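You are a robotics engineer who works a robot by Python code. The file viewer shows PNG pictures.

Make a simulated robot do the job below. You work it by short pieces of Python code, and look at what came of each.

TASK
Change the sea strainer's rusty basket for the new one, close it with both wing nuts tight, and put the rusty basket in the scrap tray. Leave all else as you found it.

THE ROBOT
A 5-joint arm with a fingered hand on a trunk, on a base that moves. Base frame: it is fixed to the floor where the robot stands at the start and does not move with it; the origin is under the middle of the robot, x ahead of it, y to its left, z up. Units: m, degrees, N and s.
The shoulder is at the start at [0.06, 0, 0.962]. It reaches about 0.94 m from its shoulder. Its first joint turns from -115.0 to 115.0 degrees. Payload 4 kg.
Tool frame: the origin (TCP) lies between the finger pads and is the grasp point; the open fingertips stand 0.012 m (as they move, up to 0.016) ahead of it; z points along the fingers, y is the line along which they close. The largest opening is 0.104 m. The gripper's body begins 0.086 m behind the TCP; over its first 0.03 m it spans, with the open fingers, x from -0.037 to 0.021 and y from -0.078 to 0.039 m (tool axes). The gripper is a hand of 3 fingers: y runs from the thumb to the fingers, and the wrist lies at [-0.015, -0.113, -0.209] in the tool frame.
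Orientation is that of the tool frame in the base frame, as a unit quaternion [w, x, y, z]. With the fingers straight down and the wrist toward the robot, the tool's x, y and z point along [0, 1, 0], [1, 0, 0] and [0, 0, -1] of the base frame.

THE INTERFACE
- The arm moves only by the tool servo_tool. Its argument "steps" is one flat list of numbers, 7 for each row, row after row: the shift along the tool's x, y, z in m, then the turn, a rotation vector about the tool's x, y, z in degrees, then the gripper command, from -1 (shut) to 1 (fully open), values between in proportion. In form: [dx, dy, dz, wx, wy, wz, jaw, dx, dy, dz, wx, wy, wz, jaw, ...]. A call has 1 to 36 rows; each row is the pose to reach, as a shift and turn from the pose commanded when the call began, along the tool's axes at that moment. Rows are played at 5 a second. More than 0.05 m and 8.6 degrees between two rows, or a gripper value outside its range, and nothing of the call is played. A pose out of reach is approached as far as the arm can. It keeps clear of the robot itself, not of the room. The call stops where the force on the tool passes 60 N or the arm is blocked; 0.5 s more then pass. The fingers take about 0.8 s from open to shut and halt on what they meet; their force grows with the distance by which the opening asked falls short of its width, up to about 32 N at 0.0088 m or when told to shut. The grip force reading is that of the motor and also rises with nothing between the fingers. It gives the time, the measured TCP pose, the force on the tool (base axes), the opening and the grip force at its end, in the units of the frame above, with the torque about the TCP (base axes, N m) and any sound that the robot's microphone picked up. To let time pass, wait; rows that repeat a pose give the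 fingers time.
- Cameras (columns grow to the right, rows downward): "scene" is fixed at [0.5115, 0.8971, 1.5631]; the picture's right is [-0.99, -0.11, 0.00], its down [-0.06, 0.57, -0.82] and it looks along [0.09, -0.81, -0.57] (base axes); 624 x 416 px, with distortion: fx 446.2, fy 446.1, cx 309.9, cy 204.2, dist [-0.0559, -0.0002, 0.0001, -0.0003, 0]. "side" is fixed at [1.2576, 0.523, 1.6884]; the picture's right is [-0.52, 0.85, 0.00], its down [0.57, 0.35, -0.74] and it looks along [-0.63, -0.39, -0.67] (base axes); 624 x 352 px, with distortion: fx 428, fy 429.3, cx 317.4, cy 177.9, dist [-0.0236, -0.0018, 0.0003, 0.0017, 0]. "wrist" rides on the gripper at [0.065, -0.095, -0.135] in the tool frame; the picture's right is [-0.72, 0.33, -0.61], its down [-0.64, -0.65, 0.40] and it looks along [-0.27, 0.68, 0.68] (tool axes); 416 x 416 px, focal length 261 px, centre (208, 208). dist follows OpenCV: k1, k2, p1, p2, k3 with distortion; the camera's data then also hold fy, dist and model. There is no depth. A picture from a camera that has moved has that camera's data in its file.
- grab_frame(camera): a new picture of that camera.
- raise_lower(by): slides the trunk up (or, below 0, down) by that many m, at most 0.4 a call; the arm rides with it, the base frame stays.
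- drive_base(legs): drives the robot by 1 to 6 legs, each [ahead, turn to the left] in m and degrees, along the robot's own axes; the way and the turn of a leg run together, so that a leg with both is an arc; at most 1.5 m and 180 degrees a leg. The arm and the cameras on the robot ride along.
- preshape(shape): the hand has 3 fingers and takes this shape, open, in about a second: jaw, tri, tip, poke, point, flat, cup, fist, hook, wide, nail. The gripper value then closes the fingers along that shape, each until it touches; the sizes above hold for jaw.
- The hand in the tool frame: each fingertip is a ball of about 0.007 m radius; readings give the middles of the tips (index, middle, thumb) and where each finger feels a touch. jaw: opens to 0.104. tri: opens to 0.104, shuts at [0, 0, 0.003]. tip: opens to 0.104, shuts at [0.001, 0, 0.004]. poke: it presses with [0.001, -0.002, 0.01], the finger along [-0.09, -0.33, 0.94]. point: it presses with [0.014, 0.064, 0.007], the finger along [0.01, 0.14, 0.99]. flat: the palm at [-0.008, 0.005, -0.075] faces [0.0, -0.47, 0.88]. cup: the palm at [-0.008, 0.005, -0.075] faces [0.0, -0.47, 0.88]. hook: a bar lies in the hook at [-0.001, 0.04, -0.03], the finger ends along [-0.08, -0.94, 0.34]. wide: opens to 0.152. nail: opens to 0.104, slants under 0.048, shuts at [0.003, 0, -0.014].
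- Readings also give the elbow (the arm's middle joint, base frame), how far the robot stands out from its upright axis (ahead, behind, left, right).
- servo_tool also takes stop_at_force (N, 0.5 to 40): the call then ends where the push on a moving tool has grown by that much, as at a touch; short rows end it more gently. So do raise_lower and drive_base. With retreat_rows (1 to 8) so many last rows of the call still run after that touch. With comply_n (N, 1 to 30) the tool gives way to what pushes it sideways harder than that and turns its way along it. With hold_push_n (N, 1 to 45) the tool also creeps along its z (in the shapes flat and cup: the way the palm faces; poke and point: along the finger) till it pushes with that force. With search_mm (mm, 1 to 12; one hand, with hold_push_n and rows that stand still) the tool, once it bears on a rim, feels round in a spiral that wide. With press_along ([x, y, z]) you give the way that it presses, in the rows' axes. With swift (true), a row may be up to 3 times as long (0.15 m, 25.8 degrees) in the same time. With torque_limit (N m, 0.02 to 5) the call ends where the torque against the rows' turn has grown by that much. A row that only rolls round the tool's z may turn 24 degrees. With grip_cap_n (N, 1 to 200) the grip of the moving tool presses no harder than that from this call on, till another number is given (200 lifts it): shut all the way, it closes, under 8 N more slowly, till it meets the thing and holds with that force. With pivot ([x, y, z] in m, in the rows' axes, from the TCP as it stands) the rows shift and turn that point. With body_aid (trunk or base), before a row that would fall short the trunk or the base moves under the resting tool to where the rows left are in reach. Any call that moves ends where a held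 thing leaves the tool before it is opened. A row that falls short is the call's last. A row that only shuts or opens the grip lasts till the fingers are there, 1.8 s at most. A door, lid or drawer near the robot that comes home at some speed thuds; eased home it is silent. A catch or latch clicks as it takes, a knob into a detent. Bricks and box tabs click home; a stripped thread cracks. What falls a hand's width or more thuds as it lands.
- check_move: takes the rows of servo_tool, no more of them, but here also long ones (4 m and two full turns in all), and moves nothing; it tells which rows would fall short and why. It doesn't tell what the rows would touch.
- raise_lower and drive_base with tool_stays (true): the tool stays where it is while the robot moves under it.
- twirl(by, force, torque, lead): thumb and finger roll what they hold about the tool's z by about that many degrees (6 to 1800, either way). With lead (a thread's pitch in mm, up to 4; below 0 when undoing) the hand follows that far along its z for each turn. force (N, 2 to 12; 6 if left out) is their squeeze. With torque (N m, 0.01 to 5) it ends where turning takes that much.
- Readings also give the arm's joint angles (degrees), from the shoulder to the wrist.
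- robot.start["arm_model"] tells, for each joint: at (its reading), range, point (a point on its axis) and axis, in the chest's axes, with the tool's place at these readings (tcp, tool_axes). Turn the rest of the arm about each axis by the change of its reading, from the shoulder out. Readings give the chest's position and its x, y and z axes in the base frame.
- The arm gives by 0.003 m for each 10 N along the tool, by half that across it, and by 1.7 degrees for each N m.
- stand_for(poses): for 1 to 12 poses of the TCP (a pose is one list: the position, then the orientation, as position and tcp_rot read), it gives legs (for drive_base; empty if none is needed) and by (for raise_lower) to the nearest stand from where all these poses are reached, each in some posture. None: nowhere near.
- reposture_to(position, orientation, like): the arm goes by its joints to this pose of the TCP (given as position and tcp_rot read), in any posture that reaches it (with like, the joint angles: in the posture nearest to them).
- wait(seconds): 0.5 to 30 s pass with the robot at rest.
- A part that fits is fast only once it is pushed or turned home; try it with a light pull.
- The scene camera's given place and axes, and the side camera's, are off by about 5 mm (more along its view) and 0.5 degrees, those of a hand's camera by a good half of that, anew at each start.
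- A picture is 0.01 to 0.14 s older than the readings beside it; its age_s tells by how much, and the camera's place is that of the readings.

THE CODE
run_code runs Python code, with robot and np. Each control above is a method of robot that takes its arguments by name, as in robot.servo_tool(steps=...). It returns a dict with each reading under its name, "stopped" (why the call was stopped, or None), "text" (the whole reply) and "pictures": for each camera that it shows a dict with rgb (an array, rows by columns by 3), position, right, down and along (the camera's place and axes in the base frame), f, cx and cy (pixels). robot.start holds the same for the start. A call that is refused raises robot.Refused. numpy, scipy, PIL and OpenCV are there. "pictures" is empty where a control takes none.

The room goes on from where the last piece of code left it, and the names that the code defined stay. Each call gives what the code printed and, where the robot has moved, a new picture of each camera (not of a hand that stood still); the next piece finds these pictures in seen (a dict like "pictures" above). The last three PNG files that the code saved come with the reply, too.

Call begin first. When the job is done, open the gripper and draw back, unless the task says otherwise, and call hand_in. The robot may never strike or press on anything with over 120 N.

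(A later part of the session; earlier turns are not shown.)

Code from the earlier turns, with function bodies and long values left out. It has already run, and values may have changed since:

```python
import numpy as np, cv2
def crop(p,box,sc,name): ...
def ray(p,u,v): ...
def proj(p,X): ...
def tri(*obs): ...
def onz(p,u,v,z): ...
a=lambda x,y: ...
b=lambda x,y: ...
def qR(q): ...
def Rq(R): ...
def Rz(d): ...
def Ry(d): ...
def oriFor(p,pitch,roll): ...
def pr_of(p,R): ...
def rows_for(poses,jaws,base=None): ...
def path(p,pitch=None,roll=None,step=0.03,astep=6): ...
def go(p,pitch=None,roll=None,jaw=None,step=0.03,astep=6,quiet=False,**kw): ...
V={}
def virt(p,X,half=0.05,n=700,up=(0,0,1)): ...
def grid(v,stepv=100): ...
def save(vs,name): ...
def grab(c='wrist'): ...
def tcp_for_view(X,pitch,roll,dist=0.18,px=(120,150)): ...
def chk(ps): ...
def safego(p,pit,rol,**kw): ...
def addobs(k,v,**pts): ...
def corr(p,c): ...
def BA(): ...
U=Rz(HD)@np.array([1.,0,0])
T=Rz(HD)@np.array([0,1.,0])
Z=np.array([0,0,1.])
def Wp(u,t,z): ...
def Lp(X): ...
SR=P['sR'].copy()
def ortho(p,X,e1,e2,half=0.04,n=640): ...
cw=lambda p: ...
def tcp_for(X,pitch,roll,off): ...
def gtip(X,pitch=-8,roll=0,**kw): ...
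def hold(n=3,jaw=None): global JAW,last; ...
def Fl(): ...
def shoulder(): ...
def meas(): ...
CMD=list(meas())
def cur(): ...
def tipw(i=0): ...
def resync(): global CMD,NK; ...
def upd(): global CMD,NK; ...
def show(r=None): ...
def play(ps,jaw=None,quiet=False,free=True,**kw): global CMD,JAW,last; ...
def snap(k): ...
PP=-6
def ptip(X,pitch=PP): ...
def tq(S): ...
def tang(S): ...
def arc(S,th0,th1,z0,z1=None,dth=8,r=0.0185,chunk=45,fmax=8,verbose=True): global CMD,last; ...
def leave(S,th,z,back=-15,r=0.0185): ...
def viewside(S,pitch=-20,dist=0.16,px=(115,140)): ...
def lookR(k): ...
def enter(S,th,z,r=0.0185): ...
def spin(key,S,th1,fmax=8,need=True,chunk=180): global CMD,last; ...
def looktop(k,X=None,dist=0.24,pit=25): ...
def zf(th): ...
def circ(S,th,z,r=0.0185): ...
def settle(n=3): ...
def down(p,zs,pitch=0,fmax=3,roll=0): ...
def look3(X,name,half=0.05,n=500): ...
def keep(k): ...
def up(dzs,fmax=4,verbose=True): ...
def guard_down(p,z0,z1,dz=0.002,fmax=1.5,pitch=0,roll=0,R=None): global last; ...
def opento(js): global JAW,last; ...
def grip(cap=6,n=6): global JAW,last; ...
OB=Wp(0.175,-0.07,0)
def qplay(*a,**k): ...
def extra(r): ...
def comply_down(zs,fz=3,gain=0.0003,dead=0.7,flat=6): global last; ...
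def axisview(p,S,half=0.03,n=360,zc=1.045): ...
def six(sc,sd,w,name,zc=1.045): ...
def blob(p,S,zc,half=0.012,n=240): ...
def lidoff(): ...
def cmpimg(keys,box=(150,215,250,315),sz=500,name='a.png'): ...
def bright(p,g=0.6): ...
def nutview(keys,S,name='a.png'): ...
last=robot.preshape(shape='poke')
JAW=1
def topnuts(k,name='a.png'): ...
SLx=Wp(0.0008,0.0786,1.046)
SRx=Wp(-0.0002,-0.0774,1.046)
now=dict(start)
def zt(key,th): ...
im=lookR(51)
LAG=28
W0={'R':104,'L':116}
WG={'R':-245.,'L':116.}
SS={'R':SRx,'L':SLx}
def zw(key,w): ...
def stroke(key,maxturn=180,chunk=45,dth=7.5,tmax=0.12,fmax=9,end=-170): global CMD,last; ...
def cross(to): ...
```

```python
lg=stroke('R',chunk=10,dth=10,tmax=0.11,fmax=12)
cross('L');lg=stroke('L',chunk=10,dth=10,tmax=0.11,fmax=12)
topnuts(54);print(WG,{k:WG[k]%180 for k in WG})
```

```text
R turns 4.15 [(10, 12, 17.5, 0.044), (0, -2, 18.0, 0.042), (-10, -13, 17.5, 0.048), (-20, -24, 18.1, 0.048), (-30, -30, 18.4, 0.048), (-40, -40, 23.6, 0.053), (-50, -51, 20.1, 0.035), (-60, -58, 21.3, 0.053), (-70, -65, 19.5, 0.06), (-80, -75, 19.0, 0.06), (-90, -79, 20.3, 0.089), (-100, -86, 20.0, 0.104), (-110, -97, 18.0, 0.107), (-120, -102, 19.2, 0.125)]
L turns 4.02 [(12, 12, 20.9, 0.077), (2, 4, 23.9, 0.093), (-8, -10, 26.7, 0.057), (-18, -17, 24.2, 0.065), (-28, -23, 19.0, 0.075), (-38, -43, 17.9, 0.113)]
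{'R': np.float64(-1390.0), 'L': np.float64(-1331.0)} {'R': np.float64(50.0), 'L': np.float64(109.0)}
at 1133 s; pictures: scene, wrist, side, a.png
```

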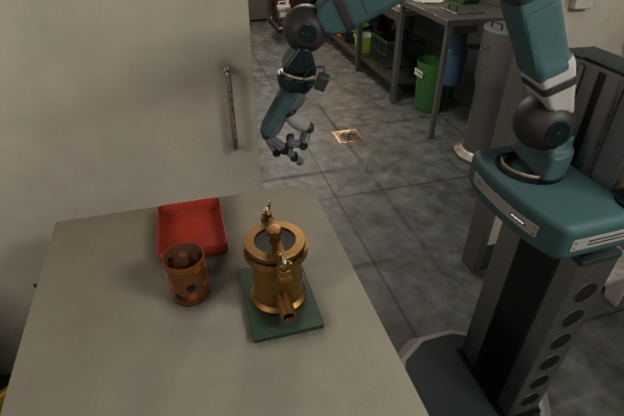

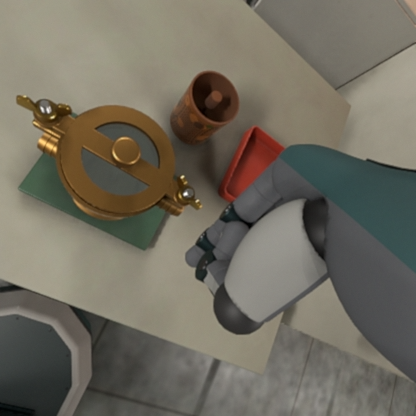

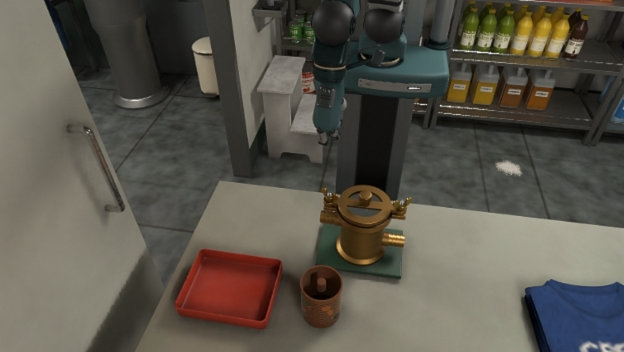

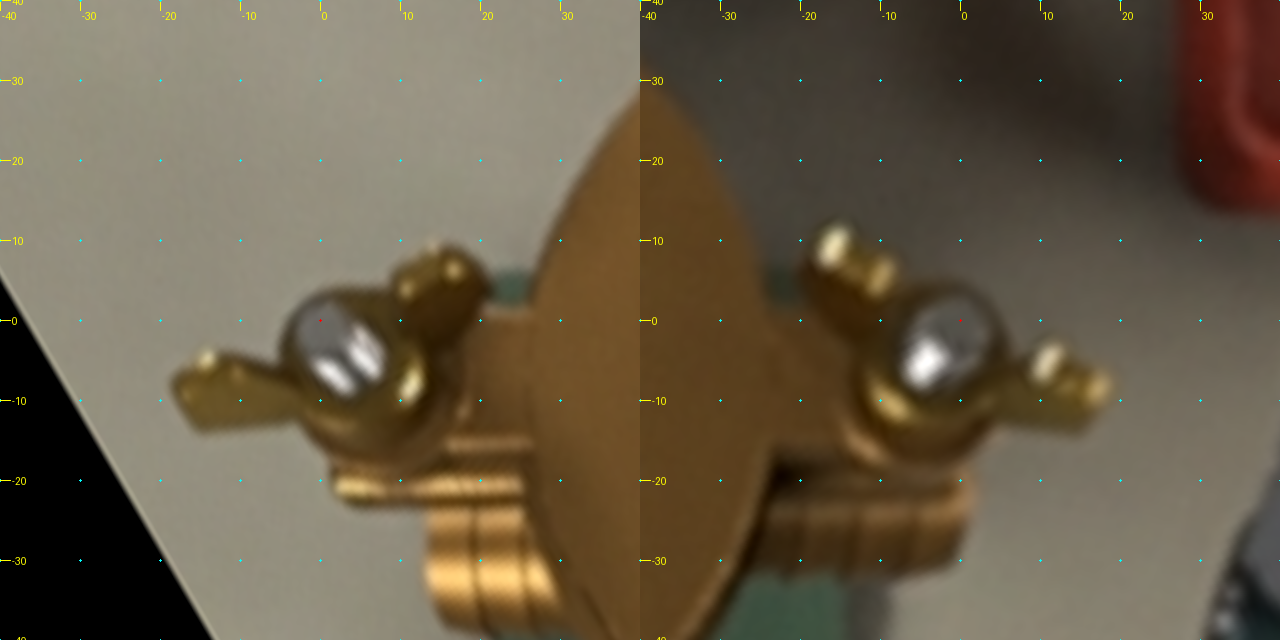

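```python
WG={'R':-1378.,'L':-1327.}
def snug(key,tmax,step=6,fmax=22,amax=90):
    global last,CMD
    S=SS[key];w=WG[key];wp=(w+10)%180-190
    z=1.0405;a0=wp+LAG+25
    gtip(circ(S,a0,1.072),PP,step=0.015,quiet=True)
    for dz in(0.014,0.006,0):
        gtip(circ(S,a0,z+dz),PP,step=0.005,quiet=True)
        if np.linalg.norm(Fl())>3: print('contact on entry',dz,Fl());gtip(circ(S,a0,1.072),PP,quiet=True);return None
    a=wp+LAG+4;arc(S,a0,a,z,verbose=False);log=[]
    # push along the tangent at the fingertip's real place, so that the give of finger and arm does not pull it inward
    ang=a;lead=0.
    for i in range(40):
        lead_t=np.radians(step)*0.0185
        a-=step;d=a-ang
        th=np.radians(ang);X=circ(S,ang,z)+(U*np.sin(th)-T*np.cos(th))*np.radians(-d)*0.0185
        ps=[ptip(X)]*3;last=robot.servo_tool(steps=rows_for(ps,[JAW]*3));CMD=[np.array(ps[-1][0]),ps[-1][1]]
        m,rad=tang(S);m=ang+((m-ang+180)%360-180);ang=min(ang,0.5*(ang+m)) if m>ang-3 else m+1.5
        log.append((int(a),int(m),rad,-tq(S),round(float(np.linalg.norm(Fl())),1)))
        if -tq(S)>tmax or np.linalg.norm(Fl())>fmax or last['stopped'] or rad<13 or rad>25 or wp+LAG-ang>amax or [e for e in extra(last)]: break
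    print(key,log,extra(last),last['fingertips'][0])
    WG[key]=w+min(0,ang-25-wp)
    Xb=circ(S,ang+18,z)
    play([ptip(X*0.66+Xb*0.34),ptip(X*0.33+Xb*0.67),ptip(Xb),ptip(Xb)],quiet=True,free=False)
    gtip(circ(S,ang+18,1.072),PP,step=0.008,quiet=True)
go(Wp(0,0.06,1.12),PP,0,quiet=True)
snug('L',0.19);cross('R');snug('R',0.19)
topnuts(55);print(WG,{k:WG[k]%180 for k in WG})
```

```text
L [(-41, -33, 17.4, 0.014, 0.9), (-47, -45, 20.3, 0.037, 1.8), (-53, -46, 19.5, 0.064, 3.3), (-59, -47, 21.7, 0.121, 5.7), (-65, -54, 20.4, 0.128, 6.3), (-71, -58, 20.2, 0.134, 6.7), (-77, -71, 20.3, 0.154, 7.7), (-83, -71, 21.3, 0.173, 8.2), (-89, -72, 20.8, 0.165, 8.0), (-95, -76, 20.6, 0.196, 9.5)] [] [0.0018, 0.0016, 0.0028]
R [(-92, -90, 20.7, -0.008, 0.4), (-98, -96, 20.5, -0.006, 0.3), (-104, -103, 20.3, 0.004, 0.2), (-110, -105, 19.6, 0.052, 2.8), (-116, -103, 19.7, 0.053, 2.7), (-122, -111, 20.4, 0.099, 4.9), (-128, -108, 19.2, 0.165, 8.6), (-134, -112, 19.1, 0.202, 10.7)] [] [0.0023, 0.0014, 0.0025]
{'R': -1395.75, 'L': -1359.5} {'R': 44.25, 'L': 80.5}
at 1171 s; pictures: scene, wrist, side, a.png
```

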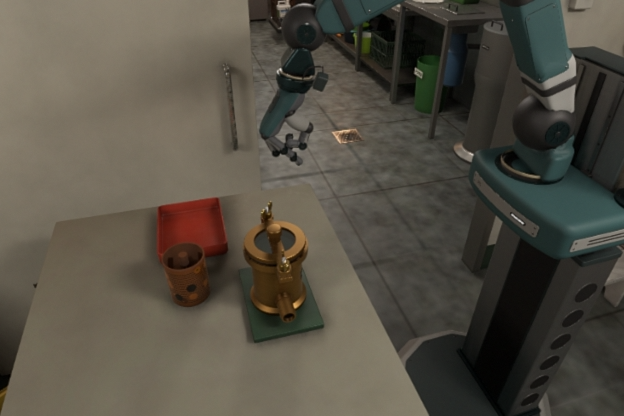

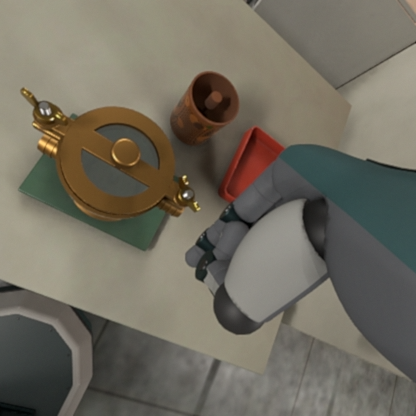

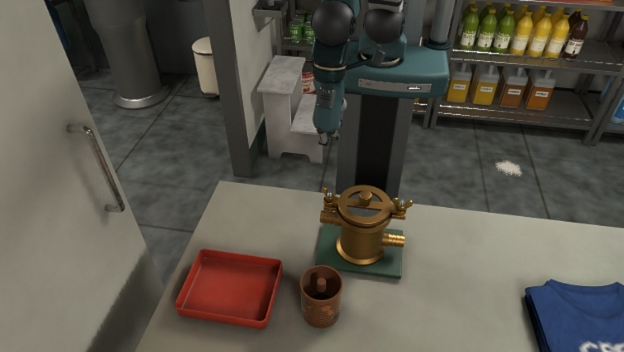

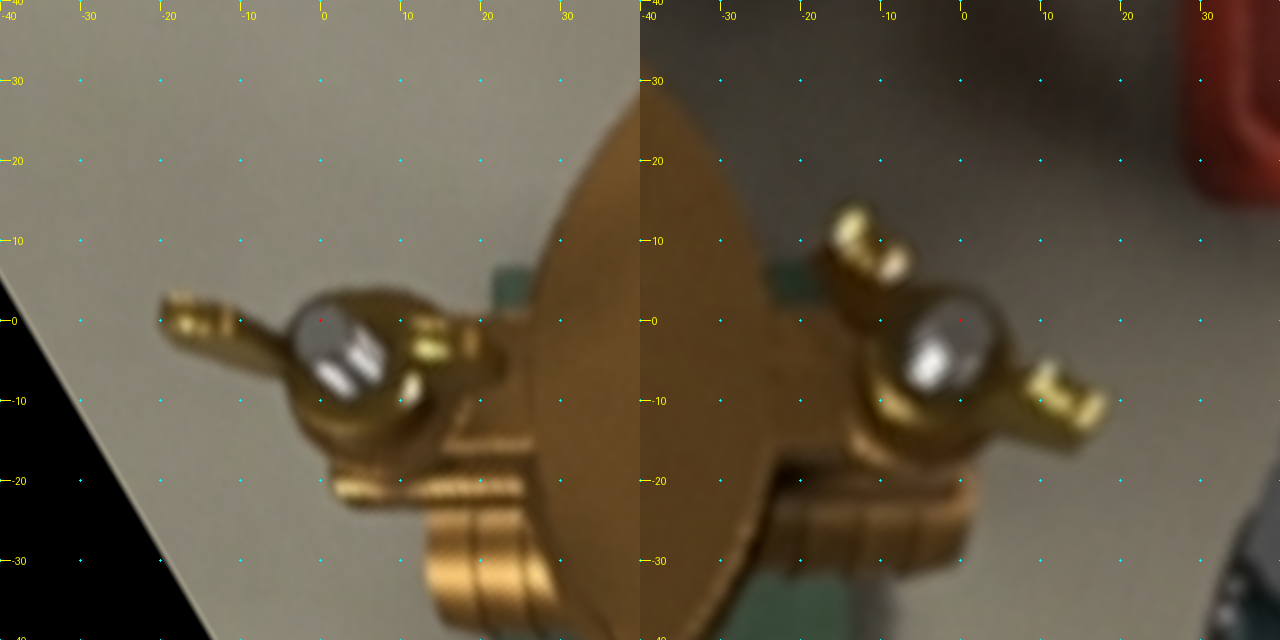

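```python
WG={'R':-1388.,'L':-1355.}
go(Wp(0,0.06,1.12),PP,0,quiet=True)
snug('L',0.30,step=5,amax=60);cross('R');snug('R',0.30,step=5,amax=60)
topnuts(56);print(WG,{k:WG[k]%180 for k in WG})
```

```text
L [(-68, -65, 18.6, -0.01, 0.7), (-73, -66, 18.9, -0.002, 0.5), (-78, -71, 21.6, 0.016, 0.8), (-83, -68, 22.3, 0.01, 0.4), (-88, -76, 21.0, 0.029, 1.4), (-93, -75, 22.1, 0.059, 2.8), (-98, -78, 20.6, 0.126, 6.2), (-103, -79, 21.6, 0.206, 9.5), (-108, -80, 21.2, 0.195, 9.4), (-113, -85, 21.0, 0.23, 11.1), (-118, -90, 21.4, 0.239, 11.2), (-123, -92, 20.6, 0.229, 11.1), (-128, -94, 21.6, 0.258, 12.0), (-133, -98, 20.2, 0.255, 12.6), (-138, -98, 19.2, 0.257, 13.5), (-143, -105, 20.4, 0.295, 14.5), (-148, -109, 19.8, 0.311, 15.7)] [] [0.0024, 0.0043, 0.0044]
R [(-101, -99, 20.1, -0.001, 0.4), (-106, -108, 19.4, 0.005, 0.5), (-111, -101, 18.6, 0.002, 0.2), (-116, -107, 18.2, 0.019, 1.1), (-121, -108, 18.9, 0.046, 2.5), (-126, -115, 19.3, 0.091, 4.8), (-131, -114, 19.3, 0.181, 9.5), (-136, -114, 19.4, 0.167, 8.6), (-141, -114, 19.4, 0.196, 10.1), (-146, -123, 19.8, 0.257, 13.0), (-151, -125, 19.9, 0.272, 13.8), (-156, -131, 20.2, 0.32, 15.8)] [] [0.0024, 0.0002, 0.0026]
{'R': -1414.5, 'L': -1392.5} {'R': 25.5, 'L': 47.5}
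at 1217 s; pictures: scene, wrist, side, a.png
```

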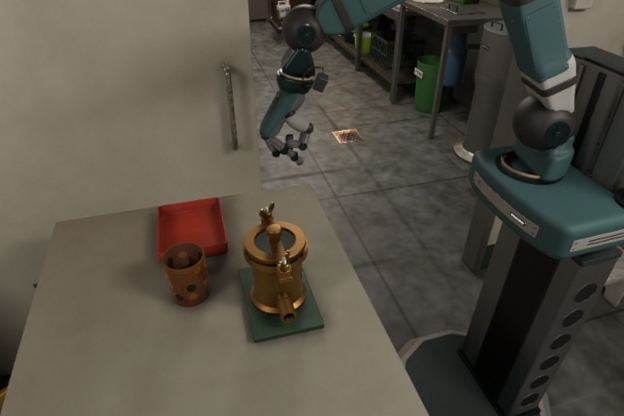

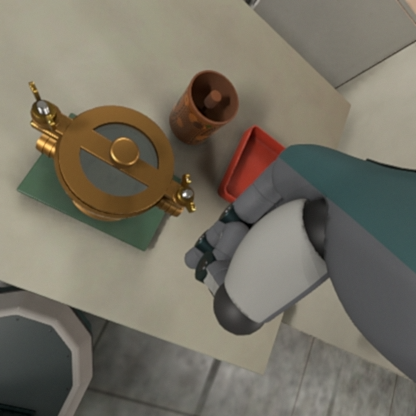

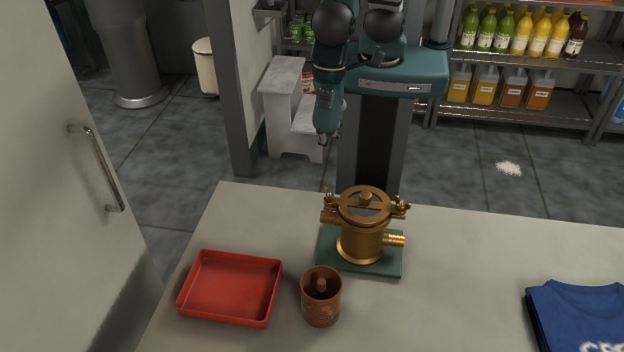

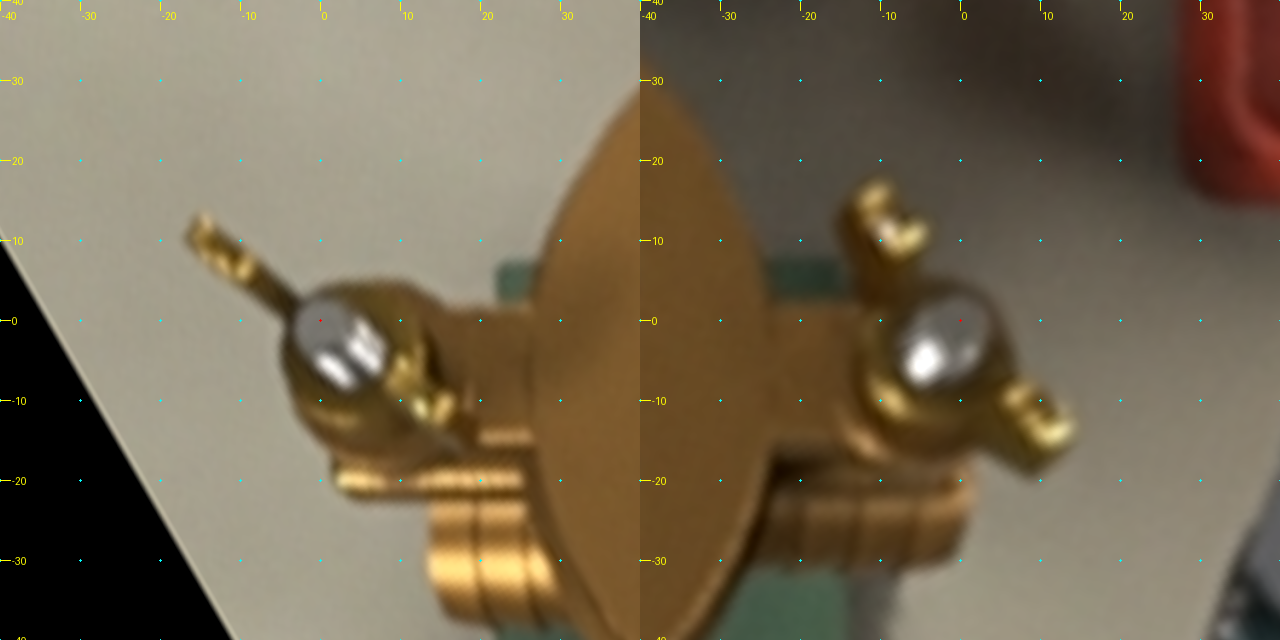

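```python
go(Wp(-0.01,-0.15,1.13),0,0,quiet=True)
im=lookR(57);save([ortho(cw(V[3]),SR,-T,Z),im],'a.png')
go(Wp(0.05,-0.15,1.13),0,0,quiet=True)
last=robot.preshape(shape='tri');hold(8,-0.62);print(last['fingertips'])
go([OB[0],OB[1],1.13],0,0,quiet=True);go([OB[0],OB[1],1.01],0,0,step=0.02,quiet=True);settle(5)
ok=down(OB,[0.995,0.985],fmax=1.5);show();look3([OB[0],OB[1],0.971],'b.png',0.06)
```

```text
[[0.0093, 0.0173, 0.0038], [-0.0099, 0.0165, 0.0044], [-0.0005, -0.0171, 0.0027]]
t 1236.5 pos [ 0.175  -0.0702  0.9842] cmd [ 0.175  -0.07    0.9849] pr [-0.   0.1] F [-0.07  0.03 -0.1 ] M [0.0, 0.0, 0.01] w 0.0183 gf 0.0
at 1237 s; pictures: scene, wrist, side, a.png, b.png
```

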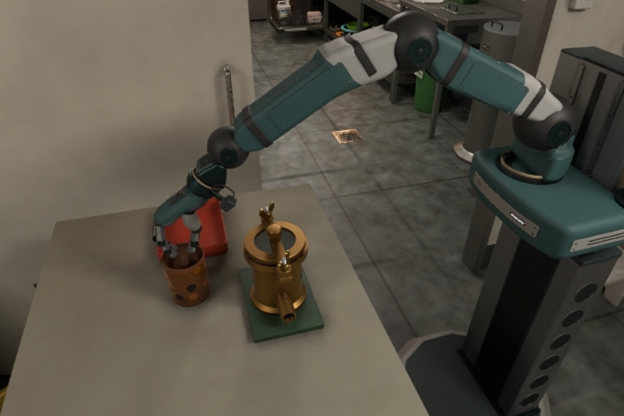

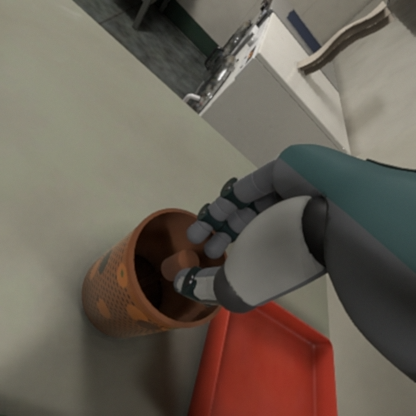

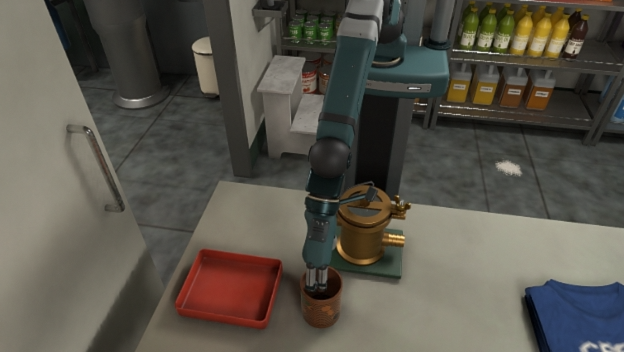

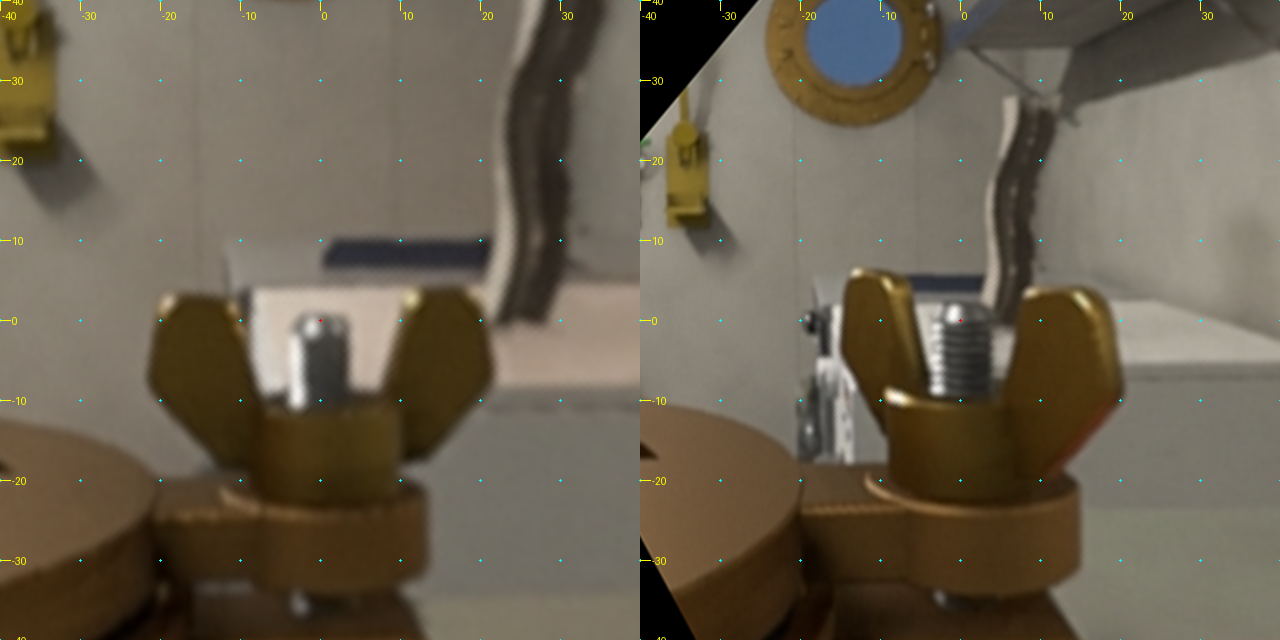

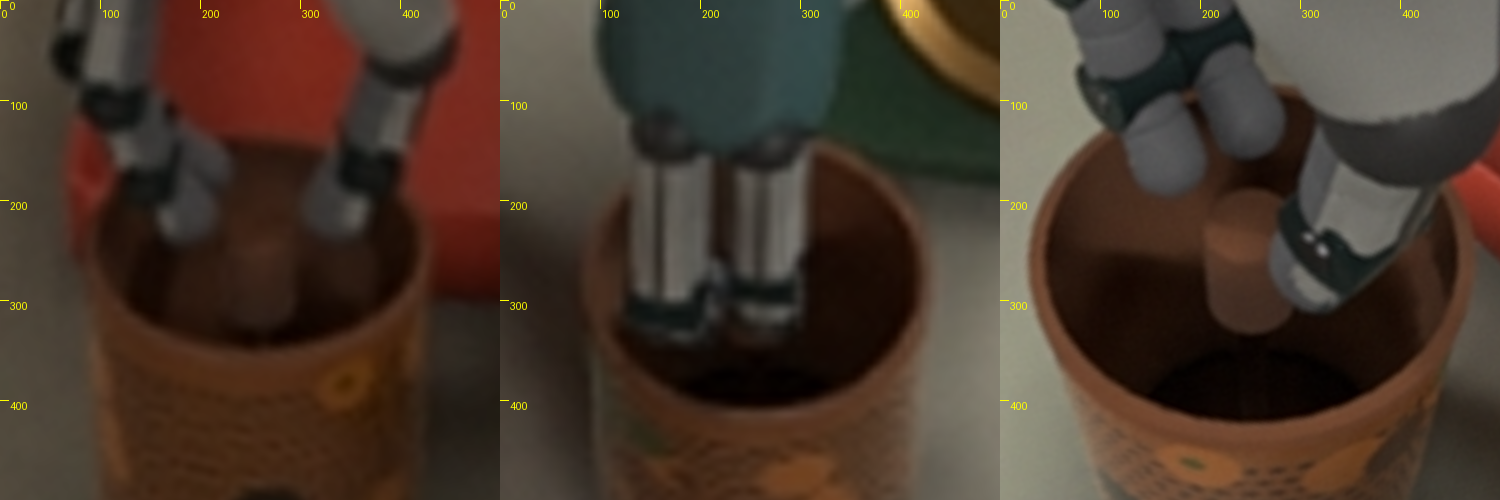

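```python
ok=down(OB,[0.979,0.974,0.97,0.9675,0.966],fmax=1.8);show()
grip(cap=10)
ok=up([0.003,0.01,0.03],fmax=5);print(last.get('touch'))
if Fl()[2]<-0.8:
    LOAD=1.5;TR=Wp(0.155,-0.272,0)
    go([OB[0],OB[1],1.05],0,0,step=0.012,quiet=True)
    print(chk(path([TR[0],TR[1],1.05],0,0,step=0.012)))
    go([TR[0],TR[1],1.05],0,0,step=0.012,astep=2)
    ok=down(TR,[1.02,1.0,0.985],fmax=2)
    if ok: zc=guard_down(TR,0.979,0.96,dz=0.0015,fmax=1.8)
    look3(cur()[0]-Z*0.06,'a.png',0.14)
```

```text
t 1240.1 pos [ 0.1757 -0.0714  0.965 ] cmd [ 0.1751 -0.0702  0.9658] pr [0. 0.] F [ 0.03 -0.21 -0.25] M [0.02, 0.0, -0.03] w 0.0183 gf 0.1  
t 1242.6 pos [ 0.1758 -0.0714  0.9649] cmd [ 0.1751 -0.0702  0.9658] pr [0. 0.] F [ 0.1   0.05 -0.12] M [-0.01, -0.02, 0.0] w 0.0088 gf 7.7  
[[0.01, 0.0133, 0.0036], [-0.0084, 0.0109, 0.0031], [-0.0003, -0.0131, 0.0032]]
0.003 [ 0.1738 -0.0706  0.9683] [-0.02  0.43 -1.51] 0.0087  
0.01 [ 0.1766 -0.0706  0.9753] [-0.32 -0.25 -1.51] 0.0079  
0.03 [ 0.1748 -0.0696  0.9964] [-0.09 -0.32 -1.81] 0.0079  
[[0.0082, 0.0096, 0.0041], [-0.0052, 0.0068, 0.0023], [0.0, -0.0074, 0.0028]]
every row is in reach
t 1251.5 pos [ 0.1541 -0.2703  1.0517] cmd [ 0.1549 -0.2717  1.0503] pr [ 0.2 -0.2] F [ 0.3  0.2 -1.3] M [-0.01, 0.03, 0.01] w 0.0079 gf 9.9  
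contact z 0.9685 [ 0.153  -0.2725  0.9698] [-0.36  0.43  0.94]
at 1262 s; pictures: scene, wrist, side, a.png
```

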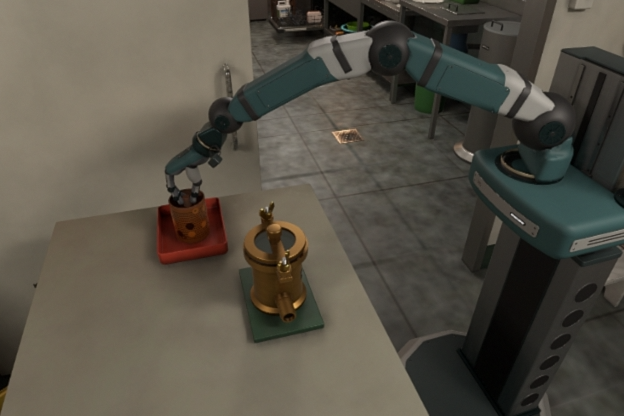

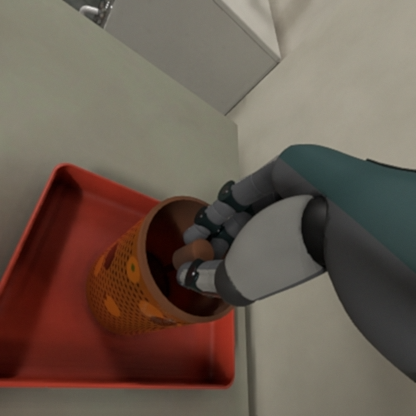

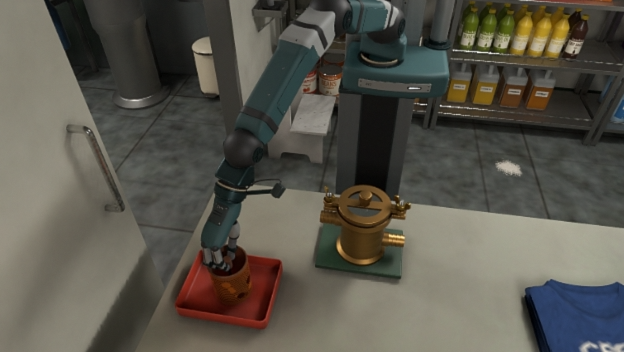

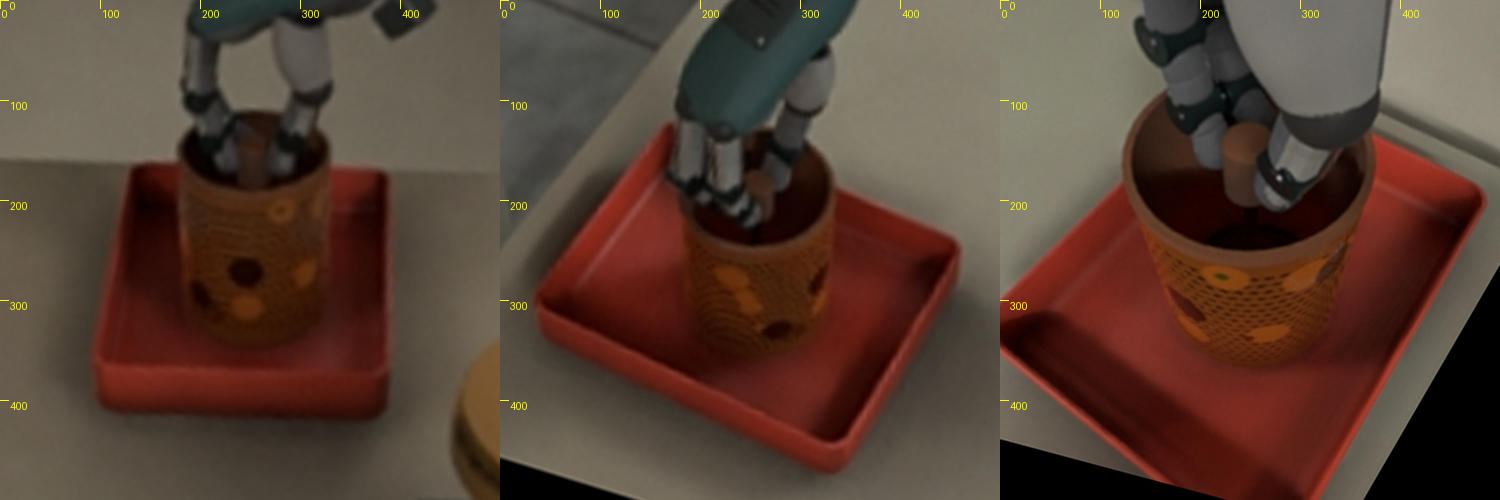

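```python
LOAD=0
p,R=cur();play([(p+Z*0.001,R)]*2,free=False,quiet=True)
opento([-0.8,-0.72,-0.64,-0.64,-0.64]);show()
ok=up([0.004,0.01,0.02,0.04],fmax=2.5)
go([TR[0],TR[1],1.13],0,0,quiet=True)
go(Wp(-0.10,-0.11,1.15),0,0,quiet=True)
last=robot.servo_tool(steps=[0,0,0,0,0,0,JAW],grip_cap_n=200)
last=robot.preshape(shape='jaw');hold(5,1);snap(60)
go(Wp(-0.16,-0.12,1.25),0,0);last=robot.wait(seconds=2)
save([virt(cw(V[60]),Wp(0,0,1.0),0.12,700),virt(grab('side'),Wp(0.05,-0.1,0.93),0.3,700)],'a.png')
```

```text
t 1263.6 pos [ 0.1522 -0.2721  0.9707] cmd [ 0.155  -0.272   0.9695] pr [-0.2 -0. ] F [-0.13 -0.04 -0.21] M [-0.02, 0.0, -0.02] w 0.0173 gf 0.0  
0.004 [ 0.1532 -0.272   0.9743] [0.17 0.12 0.36] 0.0173  
0.01 [ 0.1546 -0.2733  0.9816] [-0.17 -0.29  0.36] 0.0173  
0.02 [ 0.1544 -0.2728  0.9907] [ 0.07 -0.5  -0.17] 0.0173  
0.04 [ 0.1543 -0.2716  1.0115] [0.11 0.19 0.08] 0.0173  
t 1276.5 pos [-0.1609 -0.1169  1.2512] cmd [-0.1601 -0.1195  1.2502] pr [-0.   0.2] F [ 0.23  0.55 -0.2 ] M [0.02, 0.02, -0.05] w 0.0976 gf 0.0
at 1279 s; pictures: scene, wrist, side, a.png
```

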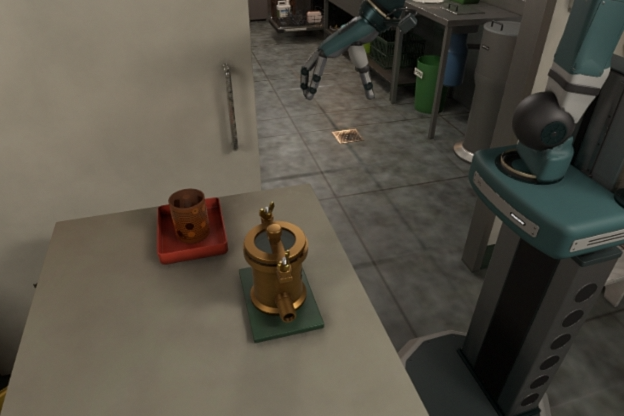

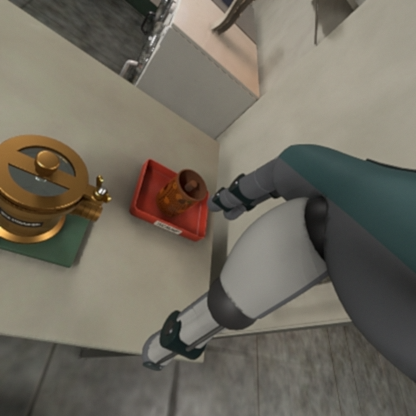

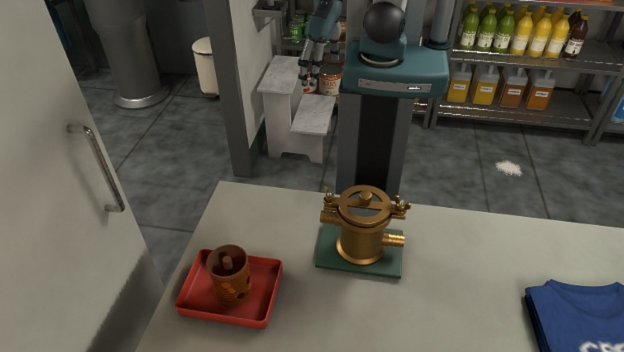

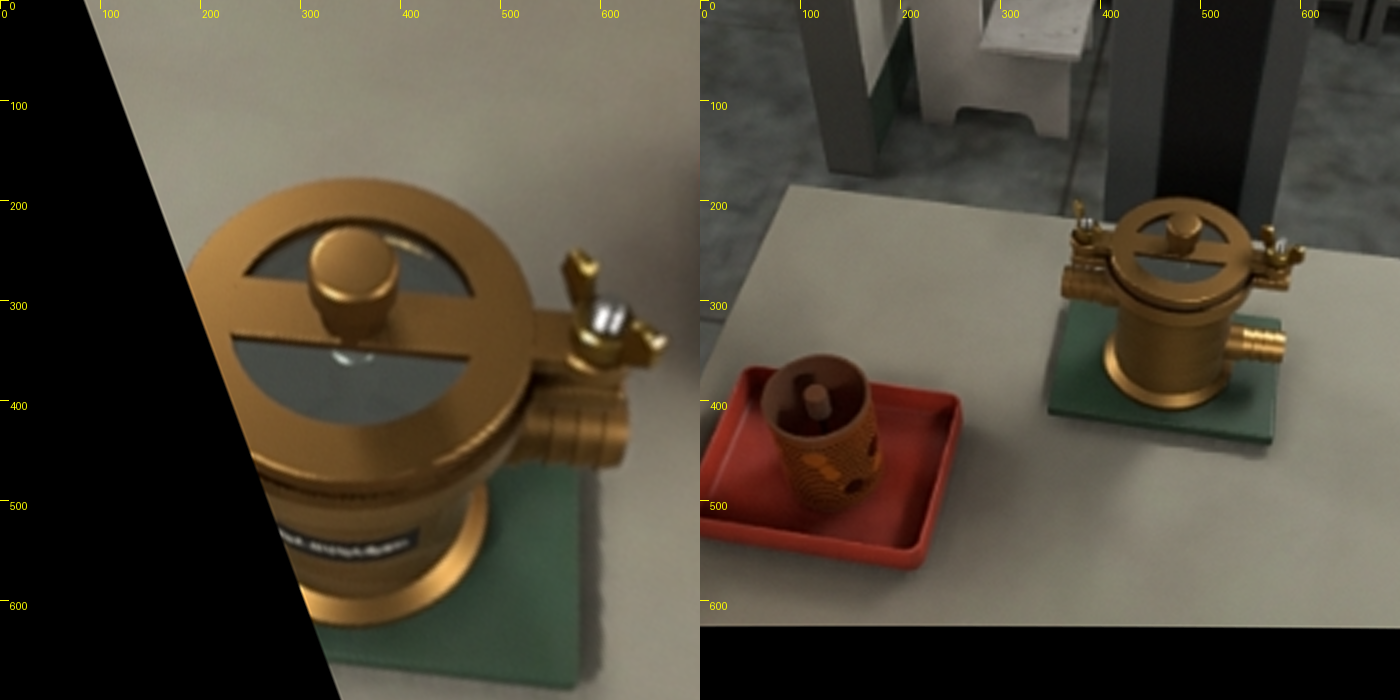

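Request:
hand_in()

```text
Handed in.
```

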